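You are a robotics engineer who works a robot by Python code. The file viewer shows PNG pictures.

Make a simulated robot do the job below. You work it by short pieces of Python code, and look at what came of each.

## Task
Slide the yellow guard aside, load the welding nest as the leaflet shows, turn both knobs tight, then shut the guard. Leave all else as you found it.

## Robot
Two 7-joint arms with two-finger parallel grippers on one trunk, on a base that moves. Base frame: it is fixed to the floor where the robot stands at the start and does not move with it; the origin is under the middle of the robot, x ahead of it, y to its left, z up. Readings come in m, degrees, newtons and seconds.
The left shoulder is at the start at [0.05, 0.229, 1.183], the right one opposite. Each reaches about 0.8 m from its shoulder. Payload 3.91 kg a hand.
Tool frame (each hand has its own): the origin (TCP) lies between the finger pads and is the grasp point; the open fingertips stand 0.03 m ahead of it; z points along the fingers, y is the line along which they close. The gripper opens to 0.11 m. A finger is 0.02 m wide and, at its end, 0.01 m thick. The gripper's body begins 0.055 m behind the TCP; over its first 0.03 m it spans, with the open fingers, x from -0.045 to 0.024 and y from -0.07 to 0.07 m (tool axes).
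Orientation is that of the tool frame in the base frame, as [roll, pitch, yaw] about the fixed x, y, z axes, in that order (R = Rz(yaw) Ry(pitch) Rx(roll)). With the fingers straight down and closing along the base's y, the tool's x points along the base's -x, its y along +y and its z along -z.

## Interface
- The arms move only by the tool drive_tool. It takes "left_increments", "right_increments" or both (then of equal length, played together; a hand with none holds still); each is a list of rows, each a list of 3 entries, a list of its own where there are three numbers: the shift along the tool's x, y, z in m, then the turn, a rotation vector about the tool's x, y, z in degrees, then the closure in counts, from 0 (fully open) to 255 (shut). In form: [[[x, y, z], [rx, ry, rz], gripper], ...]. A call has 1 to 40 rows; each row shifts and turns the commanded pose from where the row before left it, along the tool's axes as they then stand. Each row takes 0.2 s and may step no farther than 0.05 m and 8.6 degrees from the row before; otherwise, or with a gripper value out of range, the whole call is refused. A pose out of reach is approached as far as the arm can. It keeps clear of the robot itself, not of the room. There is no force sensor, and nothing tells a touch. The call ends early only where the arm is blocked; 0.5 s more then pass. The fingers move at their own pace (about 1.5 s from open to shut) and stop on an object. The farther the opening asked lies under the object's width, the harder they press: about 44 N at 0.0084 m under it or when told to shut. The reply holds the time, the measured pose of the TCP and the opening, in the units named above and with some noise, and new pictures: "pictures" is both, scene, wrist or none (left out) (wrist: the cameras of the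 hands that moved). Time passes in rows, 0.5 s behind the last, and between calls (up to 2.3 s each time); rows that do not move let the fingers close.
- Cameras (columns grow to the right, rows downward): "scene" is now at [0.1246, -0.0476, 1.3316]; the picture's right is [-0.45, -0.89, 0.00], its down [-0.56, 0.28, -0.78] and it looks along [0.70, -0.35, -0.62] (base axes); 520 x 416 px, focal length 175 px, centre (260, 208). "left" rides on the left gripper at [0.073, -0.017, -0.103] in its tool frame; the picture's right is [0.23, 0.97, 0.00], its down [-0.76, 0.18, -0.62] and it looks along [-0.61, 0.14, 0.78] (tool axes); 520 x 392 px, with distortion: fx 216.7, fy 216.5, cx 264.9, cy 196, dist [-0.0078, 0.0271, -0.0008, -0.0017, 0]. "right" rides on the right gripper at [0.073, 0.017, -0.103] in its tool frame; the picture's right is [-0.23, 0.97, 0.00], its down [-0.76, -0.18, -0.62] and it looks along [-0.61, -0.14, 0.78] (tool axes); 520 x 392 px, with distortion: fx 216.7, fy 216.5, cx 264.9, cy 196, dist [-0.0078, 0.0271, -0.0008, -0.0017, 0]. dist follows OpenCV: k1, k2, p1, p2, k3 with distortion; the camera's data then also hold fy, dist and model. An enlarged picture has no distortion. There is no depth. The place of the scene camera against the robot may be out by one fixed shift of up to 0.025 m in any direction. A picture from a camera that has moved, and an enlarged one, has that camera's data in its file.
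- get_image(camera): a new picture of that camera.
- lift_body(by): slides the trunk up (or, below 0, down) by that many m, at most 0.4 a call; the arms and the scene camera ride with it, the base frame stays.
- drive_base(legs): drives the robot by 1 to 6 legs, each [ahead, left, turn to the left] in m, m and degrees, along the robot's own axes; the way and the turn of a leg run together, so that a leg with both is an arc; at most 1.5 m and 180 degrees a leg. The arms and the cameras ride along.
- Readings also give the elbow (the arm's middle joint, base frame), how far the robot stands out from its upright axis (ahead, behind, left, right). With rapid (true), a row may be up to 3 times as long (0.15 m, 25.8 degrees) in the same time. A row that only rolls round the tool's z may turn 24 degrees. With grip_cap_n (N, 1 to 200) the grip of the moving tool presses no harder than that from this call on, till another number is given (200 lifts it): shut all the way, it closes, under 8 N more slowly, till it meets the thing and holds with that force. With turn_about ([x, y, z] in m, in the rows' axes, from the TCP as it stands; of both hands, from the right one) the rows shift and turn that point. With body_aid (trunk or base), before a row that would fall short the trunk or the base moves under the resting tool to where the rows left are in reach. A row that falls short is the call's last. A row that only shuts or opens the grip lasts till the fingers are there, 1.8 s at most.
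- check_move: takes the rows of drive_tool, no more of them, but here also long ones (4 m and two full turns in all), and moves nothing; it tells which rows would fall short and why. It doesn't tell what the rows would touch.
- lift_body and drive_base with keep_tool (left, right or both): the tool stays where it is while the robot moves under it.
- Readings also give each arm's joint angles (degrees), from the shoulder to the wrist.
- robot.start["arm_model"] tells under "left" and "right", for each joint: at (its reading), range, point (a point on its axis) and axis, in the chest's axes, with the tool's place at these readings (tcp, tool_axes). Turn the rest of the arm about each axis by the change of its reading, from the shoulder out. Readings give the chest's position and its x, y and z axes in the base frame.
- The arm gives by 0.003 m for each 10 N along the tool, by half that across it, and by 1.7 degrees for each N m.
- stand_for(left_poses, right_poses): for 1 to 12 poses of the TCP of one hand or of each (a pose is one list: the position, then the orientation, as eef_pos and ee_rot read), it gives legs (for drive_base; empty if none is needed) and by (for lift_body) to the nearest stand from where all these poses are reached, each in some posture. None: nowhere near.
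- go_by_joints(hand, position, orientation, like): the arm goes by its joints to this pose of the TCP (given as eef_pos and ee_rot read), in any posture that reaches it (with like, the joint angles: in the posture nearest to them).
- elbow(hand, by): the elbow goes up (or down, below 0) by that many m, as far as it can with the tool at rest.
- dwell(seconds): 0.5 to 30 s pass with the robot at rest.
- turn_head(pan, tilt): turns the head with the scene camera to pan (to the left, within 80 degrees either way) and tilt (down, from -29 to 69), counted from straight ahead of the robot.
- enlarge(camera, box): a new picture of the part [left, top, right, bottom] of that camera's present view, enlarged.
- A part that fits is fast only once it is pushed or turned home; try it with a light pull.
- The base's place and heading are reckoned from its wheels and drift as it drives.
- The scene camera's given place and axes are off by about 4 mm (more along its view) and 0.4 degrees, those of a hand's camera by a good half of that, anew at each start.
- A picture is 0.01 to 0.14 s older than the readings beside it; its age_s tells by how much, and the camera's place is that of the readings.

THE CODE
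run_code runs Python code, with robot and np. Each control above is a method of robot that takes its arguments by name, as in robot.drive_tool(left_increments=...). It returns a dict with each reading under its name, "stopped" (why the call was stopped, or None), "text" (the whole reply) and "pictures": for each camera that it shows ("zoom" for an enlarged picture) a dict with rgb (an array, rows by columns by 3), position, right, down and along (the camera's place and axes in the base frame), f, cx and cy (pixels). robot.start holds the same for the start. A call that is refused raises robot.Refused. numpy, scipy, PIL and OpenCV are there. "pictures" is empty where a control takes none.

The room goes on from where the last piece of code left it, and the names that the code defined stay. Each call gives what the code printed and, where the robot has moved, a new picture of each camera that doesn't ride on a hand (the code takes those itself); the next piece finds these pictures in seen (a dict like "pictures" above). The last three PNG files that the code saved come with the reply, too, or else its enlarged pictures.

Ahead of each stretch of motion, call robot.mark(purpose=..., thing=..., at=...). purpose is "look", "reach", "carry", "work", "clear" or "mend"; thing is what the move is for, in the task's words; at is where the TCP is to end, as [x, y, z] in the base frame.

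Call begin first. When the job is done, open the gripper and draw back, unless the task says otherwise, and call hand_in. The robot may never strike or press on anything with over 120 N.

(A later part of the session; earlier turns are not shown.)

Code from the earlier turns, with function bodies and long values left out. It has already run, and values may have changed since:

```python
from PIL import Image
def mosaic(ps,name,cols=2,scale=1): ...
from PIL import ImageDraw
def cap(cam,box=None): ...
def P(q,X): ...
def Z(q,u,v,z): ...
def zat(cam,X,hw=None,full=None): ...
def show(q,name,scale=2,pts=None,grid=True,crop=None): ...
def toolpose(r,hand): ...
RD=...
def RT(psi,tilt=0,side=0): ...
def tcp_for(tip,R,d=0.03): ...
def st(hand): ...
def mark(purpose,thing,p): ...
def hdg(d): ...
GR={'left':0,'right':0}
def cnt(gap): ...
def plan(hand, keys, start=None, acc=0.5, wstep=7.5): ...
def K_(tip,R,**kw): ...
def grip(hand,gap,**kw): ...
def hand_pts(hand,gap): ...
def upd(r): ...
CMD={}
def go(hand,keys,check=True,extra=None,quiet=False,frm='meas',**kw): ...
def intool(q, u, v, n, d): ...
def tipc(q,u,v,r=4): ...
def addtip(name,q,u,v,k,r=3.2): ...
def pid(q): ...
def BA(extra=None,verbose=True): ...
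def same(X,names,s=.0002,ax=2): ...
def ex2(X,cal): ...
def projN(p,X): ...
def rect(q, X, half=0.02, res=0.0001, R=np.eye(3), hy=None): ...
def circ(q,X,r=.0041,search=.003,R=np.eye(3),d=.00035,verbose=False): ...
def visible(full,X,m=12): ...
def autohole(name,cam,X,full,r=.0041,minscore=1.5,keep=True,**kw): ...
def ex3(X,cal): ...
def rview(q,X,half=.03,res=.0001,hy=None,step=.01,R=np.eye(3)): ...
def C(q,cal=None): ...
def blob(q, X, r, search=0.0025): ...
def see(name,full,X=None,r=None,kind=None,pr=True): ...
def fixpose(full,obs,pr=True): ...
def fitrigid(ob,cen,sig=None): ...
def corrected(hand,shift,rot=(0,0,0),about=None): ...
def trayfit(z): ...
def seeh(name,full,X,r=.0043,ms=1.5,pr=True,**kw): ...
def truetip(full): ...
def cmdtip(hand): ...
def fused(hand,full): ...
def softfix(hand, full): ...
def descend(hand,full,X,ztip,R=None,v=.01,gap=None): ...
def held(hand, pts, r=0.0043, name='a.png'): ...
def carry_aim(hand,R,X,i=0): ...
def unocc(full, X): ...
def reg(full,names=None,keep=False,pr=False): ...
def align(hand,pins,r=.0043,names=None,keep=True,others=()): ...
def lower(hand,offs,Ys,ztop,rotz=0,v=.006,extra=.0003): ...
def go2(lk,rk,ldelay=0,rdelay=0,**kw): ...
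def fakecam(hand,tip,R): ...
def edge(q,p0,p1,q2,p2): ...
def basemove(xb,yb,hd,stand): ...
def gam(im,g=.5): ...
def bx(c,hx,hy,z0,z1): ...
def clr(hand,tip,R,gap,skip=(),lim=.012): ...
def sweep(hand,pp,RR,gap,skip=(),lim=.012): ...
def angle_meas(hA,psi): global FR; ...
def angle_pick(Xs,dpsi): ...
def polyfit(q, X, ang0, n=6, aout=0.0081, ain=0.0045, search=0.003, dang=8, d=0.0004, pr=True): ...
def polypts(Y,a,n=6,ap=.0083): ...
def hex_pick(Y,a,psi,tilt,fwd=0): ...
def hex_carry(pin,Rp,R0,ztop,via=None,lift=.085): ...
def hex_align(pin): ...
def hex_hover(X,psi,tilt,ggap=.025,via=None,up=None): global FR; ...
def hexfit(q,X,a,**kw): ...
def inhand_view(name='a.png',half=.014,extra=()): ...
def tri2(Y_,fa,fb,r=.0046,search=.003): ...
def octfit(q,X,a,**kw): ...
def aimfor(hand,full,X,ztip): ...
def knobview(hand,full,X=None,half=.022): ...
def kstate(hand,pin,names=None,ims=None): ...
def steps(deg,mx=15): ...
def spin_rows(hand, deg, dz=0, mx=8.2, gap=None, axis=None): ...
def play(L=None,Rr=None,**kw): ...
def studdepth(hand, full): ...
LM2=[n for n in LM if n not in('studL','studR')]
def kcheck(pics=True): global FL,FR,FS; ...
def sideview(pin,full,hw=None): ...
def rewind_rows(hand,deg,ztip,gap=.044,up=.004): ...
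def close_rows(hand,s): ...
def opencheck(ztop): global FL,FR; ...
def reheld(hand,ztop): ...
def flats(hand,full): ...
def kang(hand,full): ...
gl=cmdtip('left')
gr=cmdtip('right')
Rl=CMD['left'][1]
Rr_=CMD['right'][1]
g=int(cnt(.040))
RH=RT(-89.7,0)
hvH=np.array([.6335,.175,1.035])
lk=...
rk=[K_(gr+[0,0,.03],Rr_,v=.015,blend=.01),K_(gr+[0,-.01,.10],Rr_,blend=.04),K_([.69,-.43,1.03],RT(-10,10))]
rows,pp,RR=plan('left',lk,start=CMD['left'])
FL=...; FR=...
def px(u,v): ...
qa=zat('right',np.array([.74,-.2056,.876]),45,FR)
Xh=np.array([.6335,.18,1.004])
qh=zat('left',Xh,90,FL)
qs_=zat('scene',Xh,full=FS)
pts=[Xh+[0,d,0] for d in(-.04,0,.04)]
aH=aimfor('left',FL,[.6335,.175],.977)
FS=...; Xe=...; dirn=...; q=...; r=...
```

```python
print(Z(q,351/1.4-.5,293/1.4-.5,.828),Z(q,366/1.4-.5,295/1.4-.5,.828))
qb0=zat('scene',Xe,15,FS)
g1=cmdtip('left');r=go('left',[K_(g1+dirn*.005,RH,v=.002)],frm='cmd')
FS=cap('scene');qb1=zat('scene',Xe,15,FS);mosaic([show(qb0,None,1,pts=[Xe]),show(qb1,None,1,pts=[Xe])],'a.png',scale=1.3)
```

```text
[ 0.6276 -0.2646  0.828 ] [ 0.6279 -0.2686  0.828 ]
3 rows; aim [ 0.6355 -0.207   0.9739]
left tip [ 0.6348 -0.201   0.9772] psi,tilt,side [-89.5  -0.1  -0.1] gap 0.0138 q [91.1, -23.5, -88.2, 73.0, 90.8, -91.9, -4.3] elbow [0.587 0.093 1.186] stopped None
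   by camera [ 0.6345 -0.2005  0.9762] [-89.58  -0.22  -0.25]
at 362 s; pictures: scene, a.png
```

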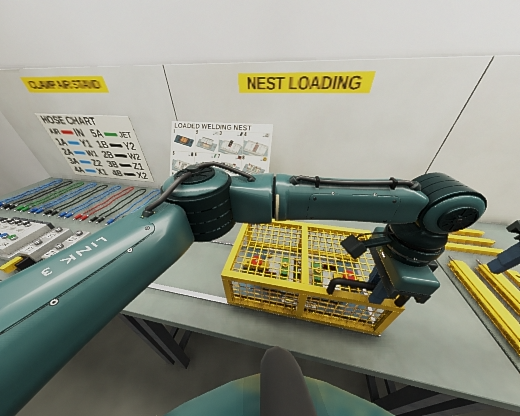

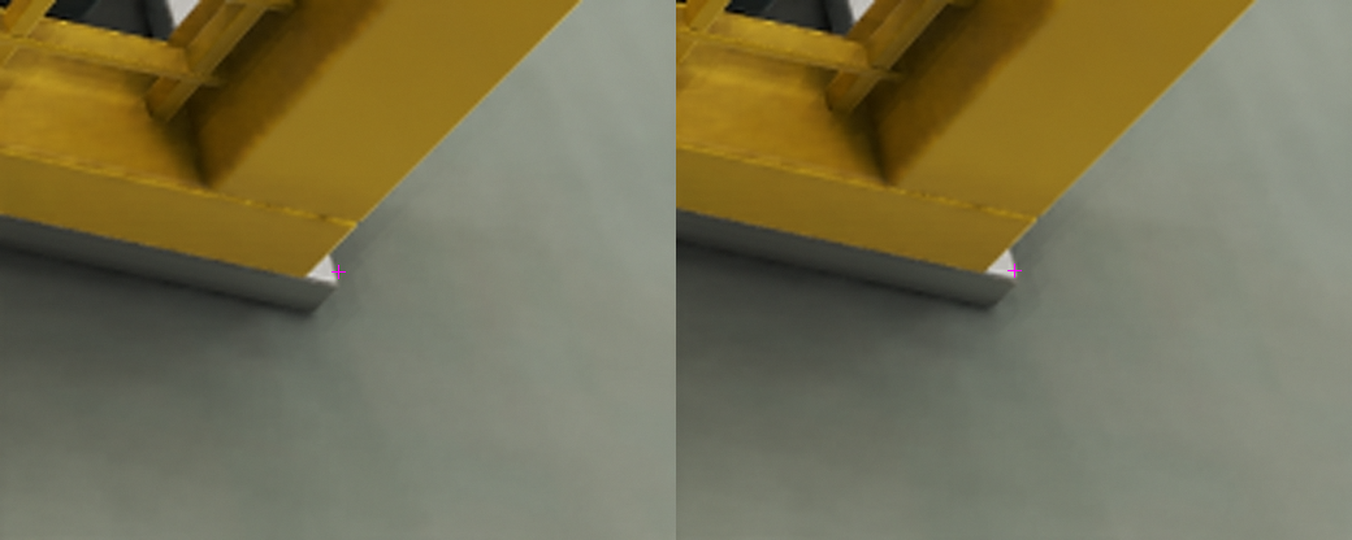

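```python
print(r['text'][:900])
cands=[]
def walk(name,o,d=0):
    if isinstance(o,dict):
        if 'rgb' in o and 'R0' in o: cands.append((name,o));return
        if d<2:
            for k,v in list(o.items()): walk(f'{name}[{k}]',v,d+1)
    elif isinstance(o,(list,tuple)) and d<3 and len(o)<2000:
        for i,v in enumerate(o): walk(f'{name}[{i}]',v,d+1)
for k,v in list(globals().items()):
    if k not in('cands',) and not k.startswith('__'): walk(k,v)
good=[];sid=set()
for n,o in cands:
    if id(o['rgb']) in sid or o.get('stand',0)>1: continue
    sid.add(id(o['rgb']))
    try:
        u,v=P(o,Xe)
        if 0<u<520 and 0<v<400 and (Xe-o['t0'])@o['R0'][:,2]>0: good.append((n,o));print(n,o['cam'],o['stand'],round(o['f']),round(u),round(v))
    except Exception as e: pass
```

```text
clock: 361.7
left_eef_pos: [0.5362, -0.3949, 1.0072]
left_ee_rot: [-179.9, -0.1, 71.7]
left_finger_gap: 0.0138
left_joint angles: [91.1, -23.5, -88.2, 73.0, 90.8, -91.9, -4.3]
left_elbow: [0.5859, -0.1017, 1.1865]
left hand out of reach, approached as far as the arm can: row 3 (row 3: joint 2 at its end (1 is at the shoulder); short by 0.003 m and 1.0 degrees)
right_eef_pos: [0.511, -0.6269, 1.0633]
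right_ee_rot: [-180.0, 10.0, 151.6]
right_finger_gap: 0.0402
right_joint angles: [71.7, 102.4, -60.1, 124.5, 93.1, -90.5, 44.2]
right_elbow: [0.1914, -0.6774, 1.209]
left joints allow a turn about the tool's z of: [160.0, -170.0]
trunk travel left (down, up): [-0.403, 0.1]
robot x, y, heading: [0.2577, -0.1458, -7.5]
stands out: [0.382, 0.295, 0.297, 0.597]
chest position: [0.2548, -0.1446, 1.1815]
chest axes: [[0.9915, -0.1303, 0.0013], [0.1303, 0.9915, -0.0011], [-0.0011, 0.0013, 1.0]]
head
V[('strapF', 's')] scene 1 1049 125 199
V[('strapF', 'r')] right 1 1303 458 128
V[('strapF', 'l')] left 1 1315 477 157
at 362 s; pictures: none, as the robot has not moved
```

```python
mosaic([show(o,None,1,pts=[Xe]) for n,o in good],'a.png',cols=3)
s0=robot.start['pictures']['scene'];print(s0['position'],s0['f'])
Image.fromarray(s0['rgb']).resize((1040,832),Image.LANCZOS).save('b.png')
print(sorted(set((o.get('stand'),o['cam']) for n,o in cands)))
import glob,os
fs=sorted(glob.glob('*.png'),key=os.path.getmtime);print(len(fs),fs[:40])
```

```text
[ 0.1246 -0.0476  1.3316] 175.0
Traceback (most recent call last):
  File "code190", line 4, in <module>
    print(sorted(set((o.get('stand'),o['cam']) for n,o in cands)))
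          ~~~~~~^^^^^^^^^^^^^^^^^^^^^^^^^^^^^^^^^^^^^^^^^^^^^^^^^
TypeError: '<' not supported between instances of 'NoneType' and 'int'
at 362 s; pictures: a.png, b.png
```

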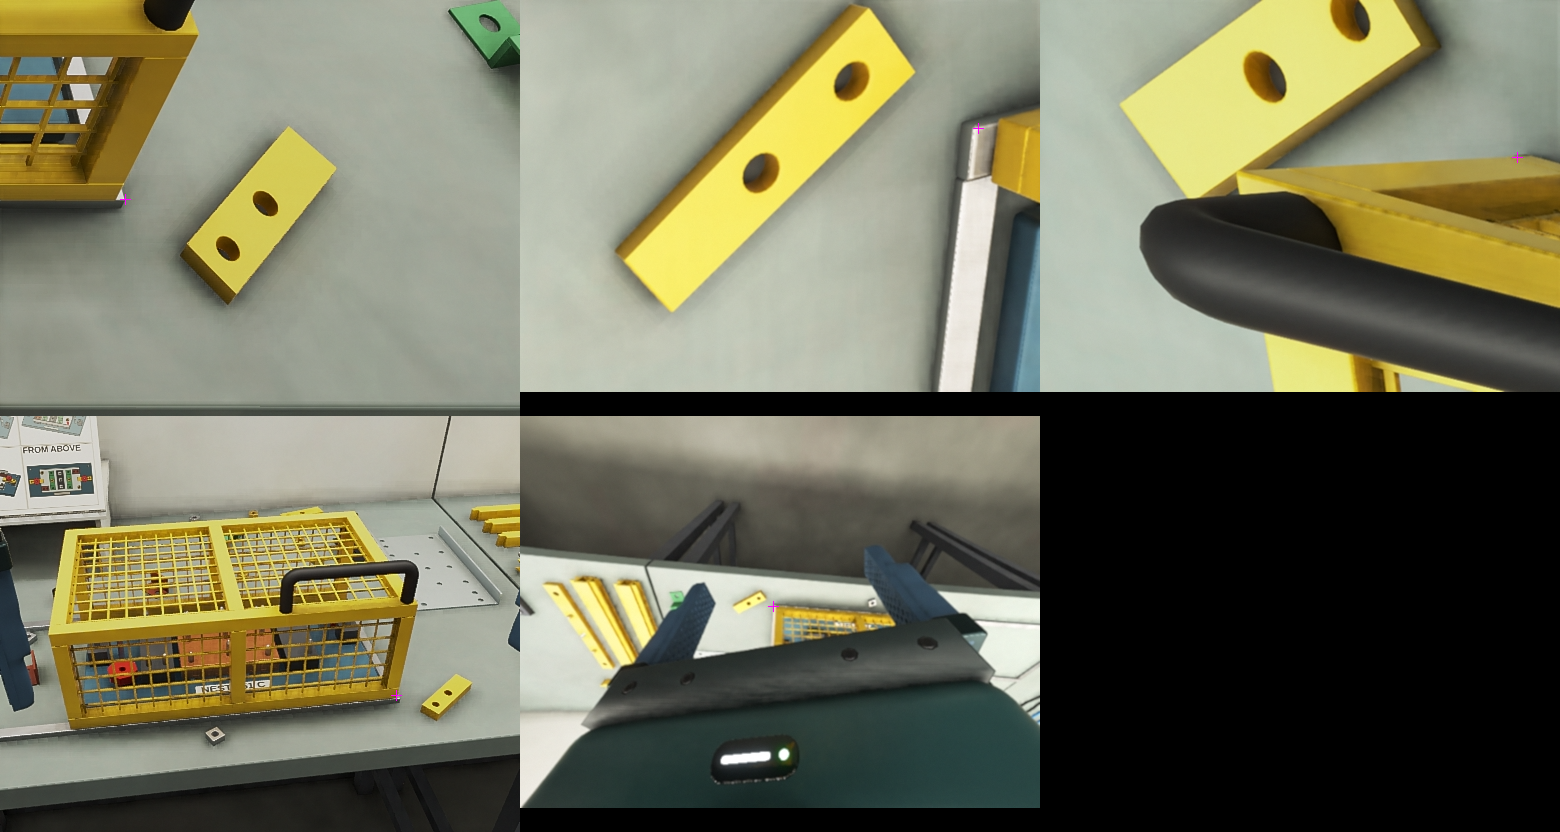

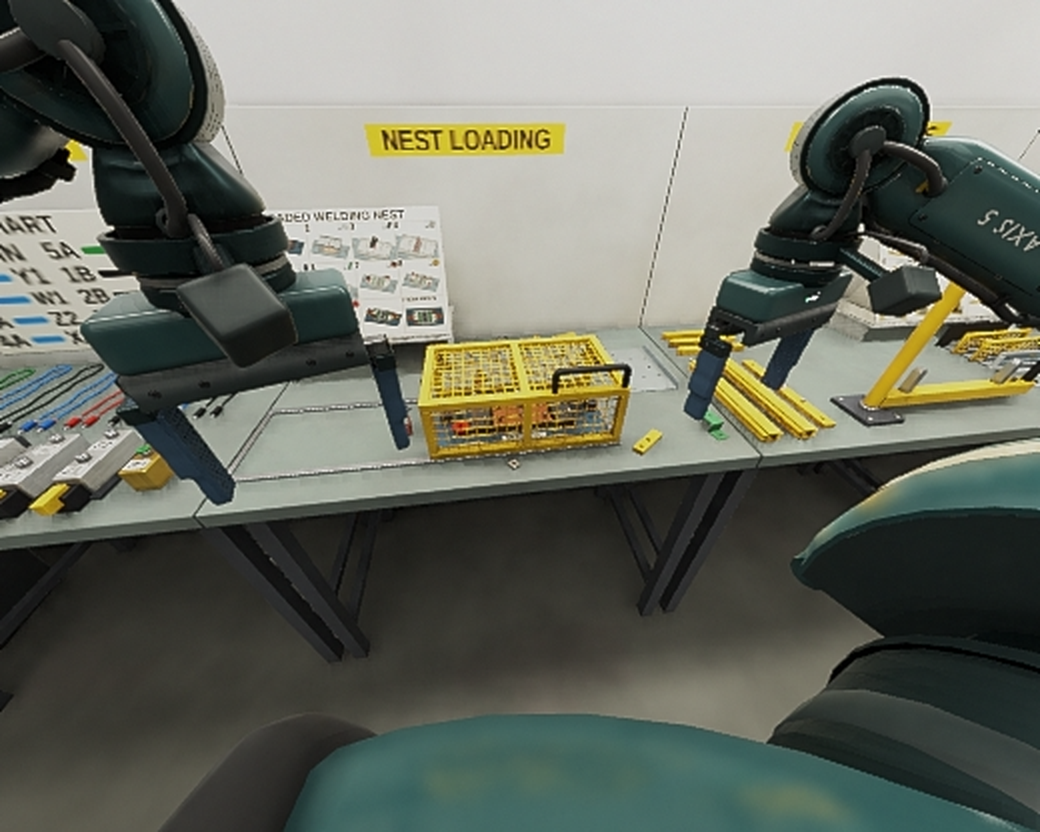

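```python
o=good[0][1];FS=cap('scene');qn=zat('scene',Xe,full=FS)
Xc=np.array([.628,-.266,.828])
def front(q_):
    # view on the vertical plane of the rail's front face
    Rv=np.array([[0,0,-1.],[0,1,0],[1,0,0]])
    return rect(q_,Xc,.012,.00004,Rv,.016)
a_,b_=front(o),front(qn)
ims=[]
for im in(a_,b_):
    I=Image.fromarray(im);d=ImageDraw.Draw(I)
    for k in range(0,800,25): d.line([k,0,k,20 if k%125 else 40],fill=(255,0,255))
    ims.append(np.array(I))
mosaic(ims,'a.png')
```

```text
at 362 s; pictures: a.png
```

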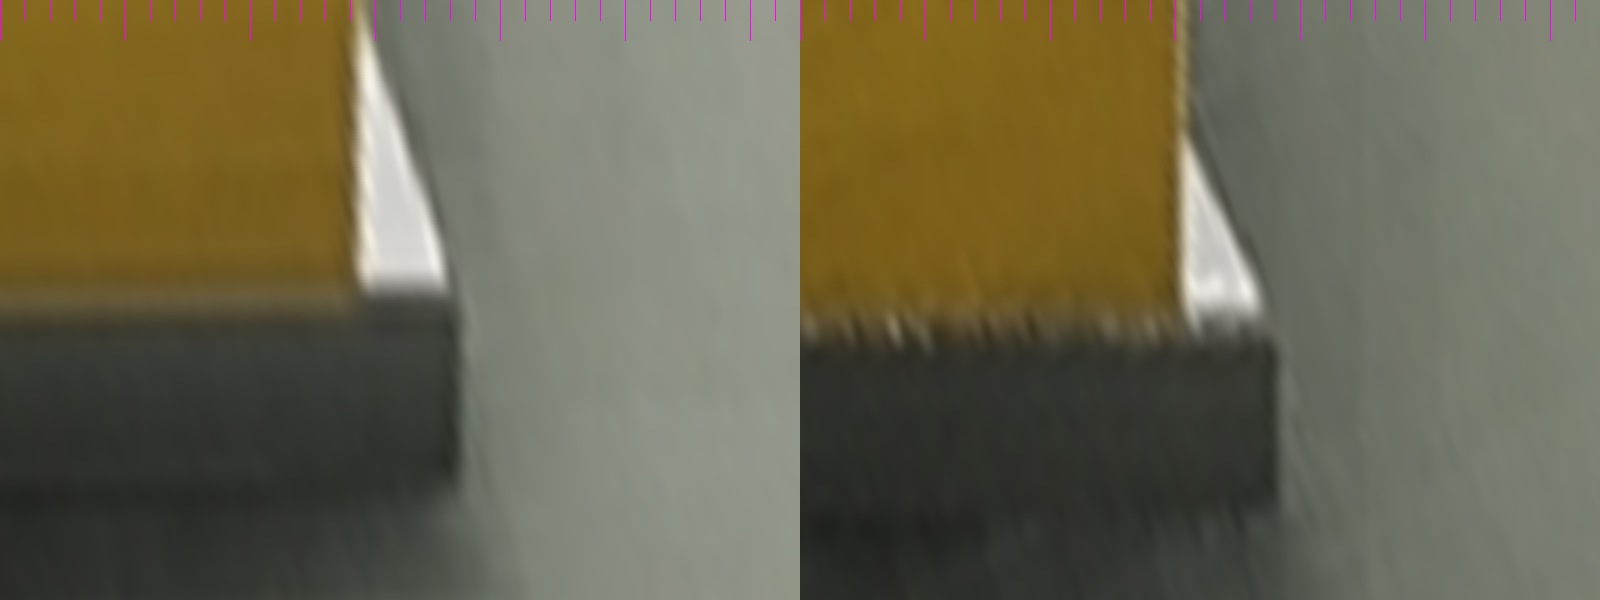

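```python
endp=np.array([.58,.22,1.06]);mark('clear','yellow guard',tcp_for(endp,RT(-30,10)))
grip('left',.045)
t_,R_=toolpose(RD,'left');g=t_+R_[:,2]*.03
r=go('left',[K_(g+[0,.006,.075],RH,v=.025,blend=.03),K_(endp,RT(-30,10),gap=.06)],frm='meas')
FS=cap('scene');q=zat('scene',np.array([.74,-.075,.9]),110,FS)
Image.fromarray(q['rgb']).resize((1300,1040),Image.LANCZOS).save('a.png')
qn=zat('scene',Xe,full=FS);mosaic([front(o),front(qn)],'b.png',scale=.6)
Image.fromarray(FS['rgb']).resize((1040,832),Image.LANCZOS).save('c.png')
```

```text
left tip [ 0.6398 -0.2025  0.9759] psi,tilt,side [-88.    0.4  -0.2] gap 0.0447 q [91.0, -23.5, -88.1, 72.0, 90.6, -91.5, -3.8] elbow [0.594 0.095 1.191] stopped None
14 rows; aim [0.58 0.22 1.06]
left tip [0.5837 0.2211 1.0609] psi,tilt,side [-30.2  10.2   0.1] gap 0.0599 q [90.6, 64.8, -68.7, 133.2, 100.5, -96.7, 28.1] elbow [0.383 0.478 1.193] stopped None
   by camera [0.5825 0.2198 1.062 ] [-30.3   10.11   0.13]
at 366 s; pictures: scene, a.png, b.png, c.png
```

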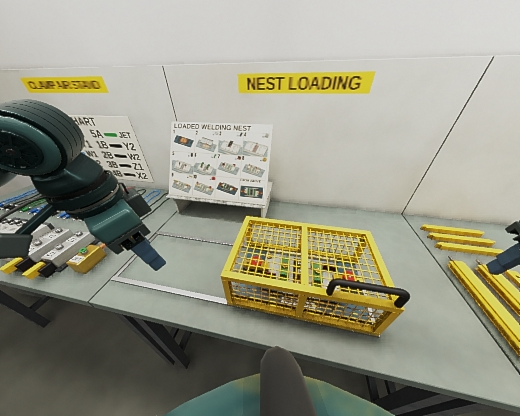

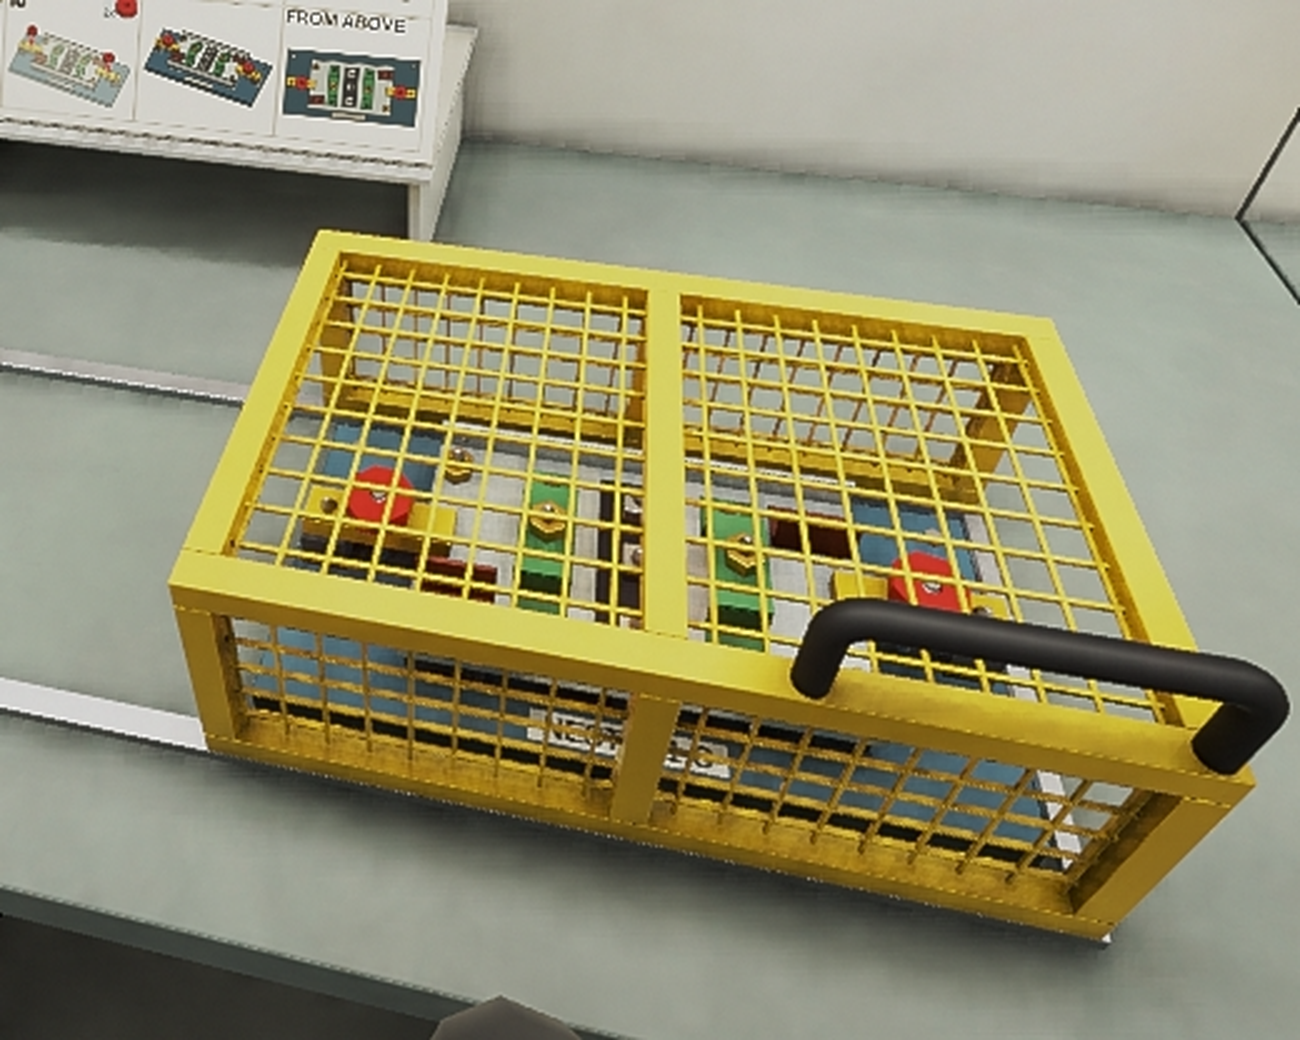

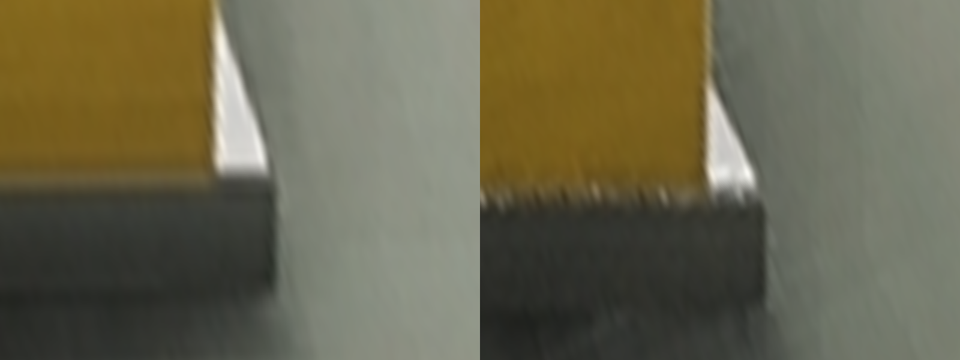

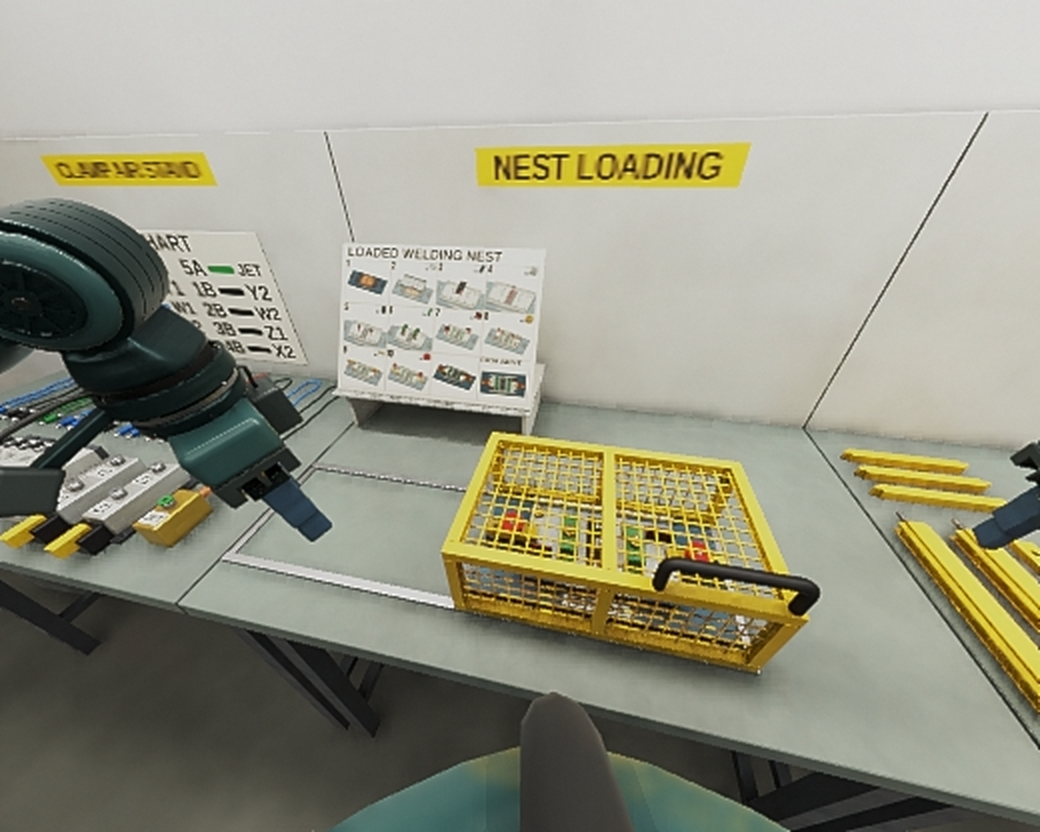

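Request:
hand_in()

```text
Handed in.
```

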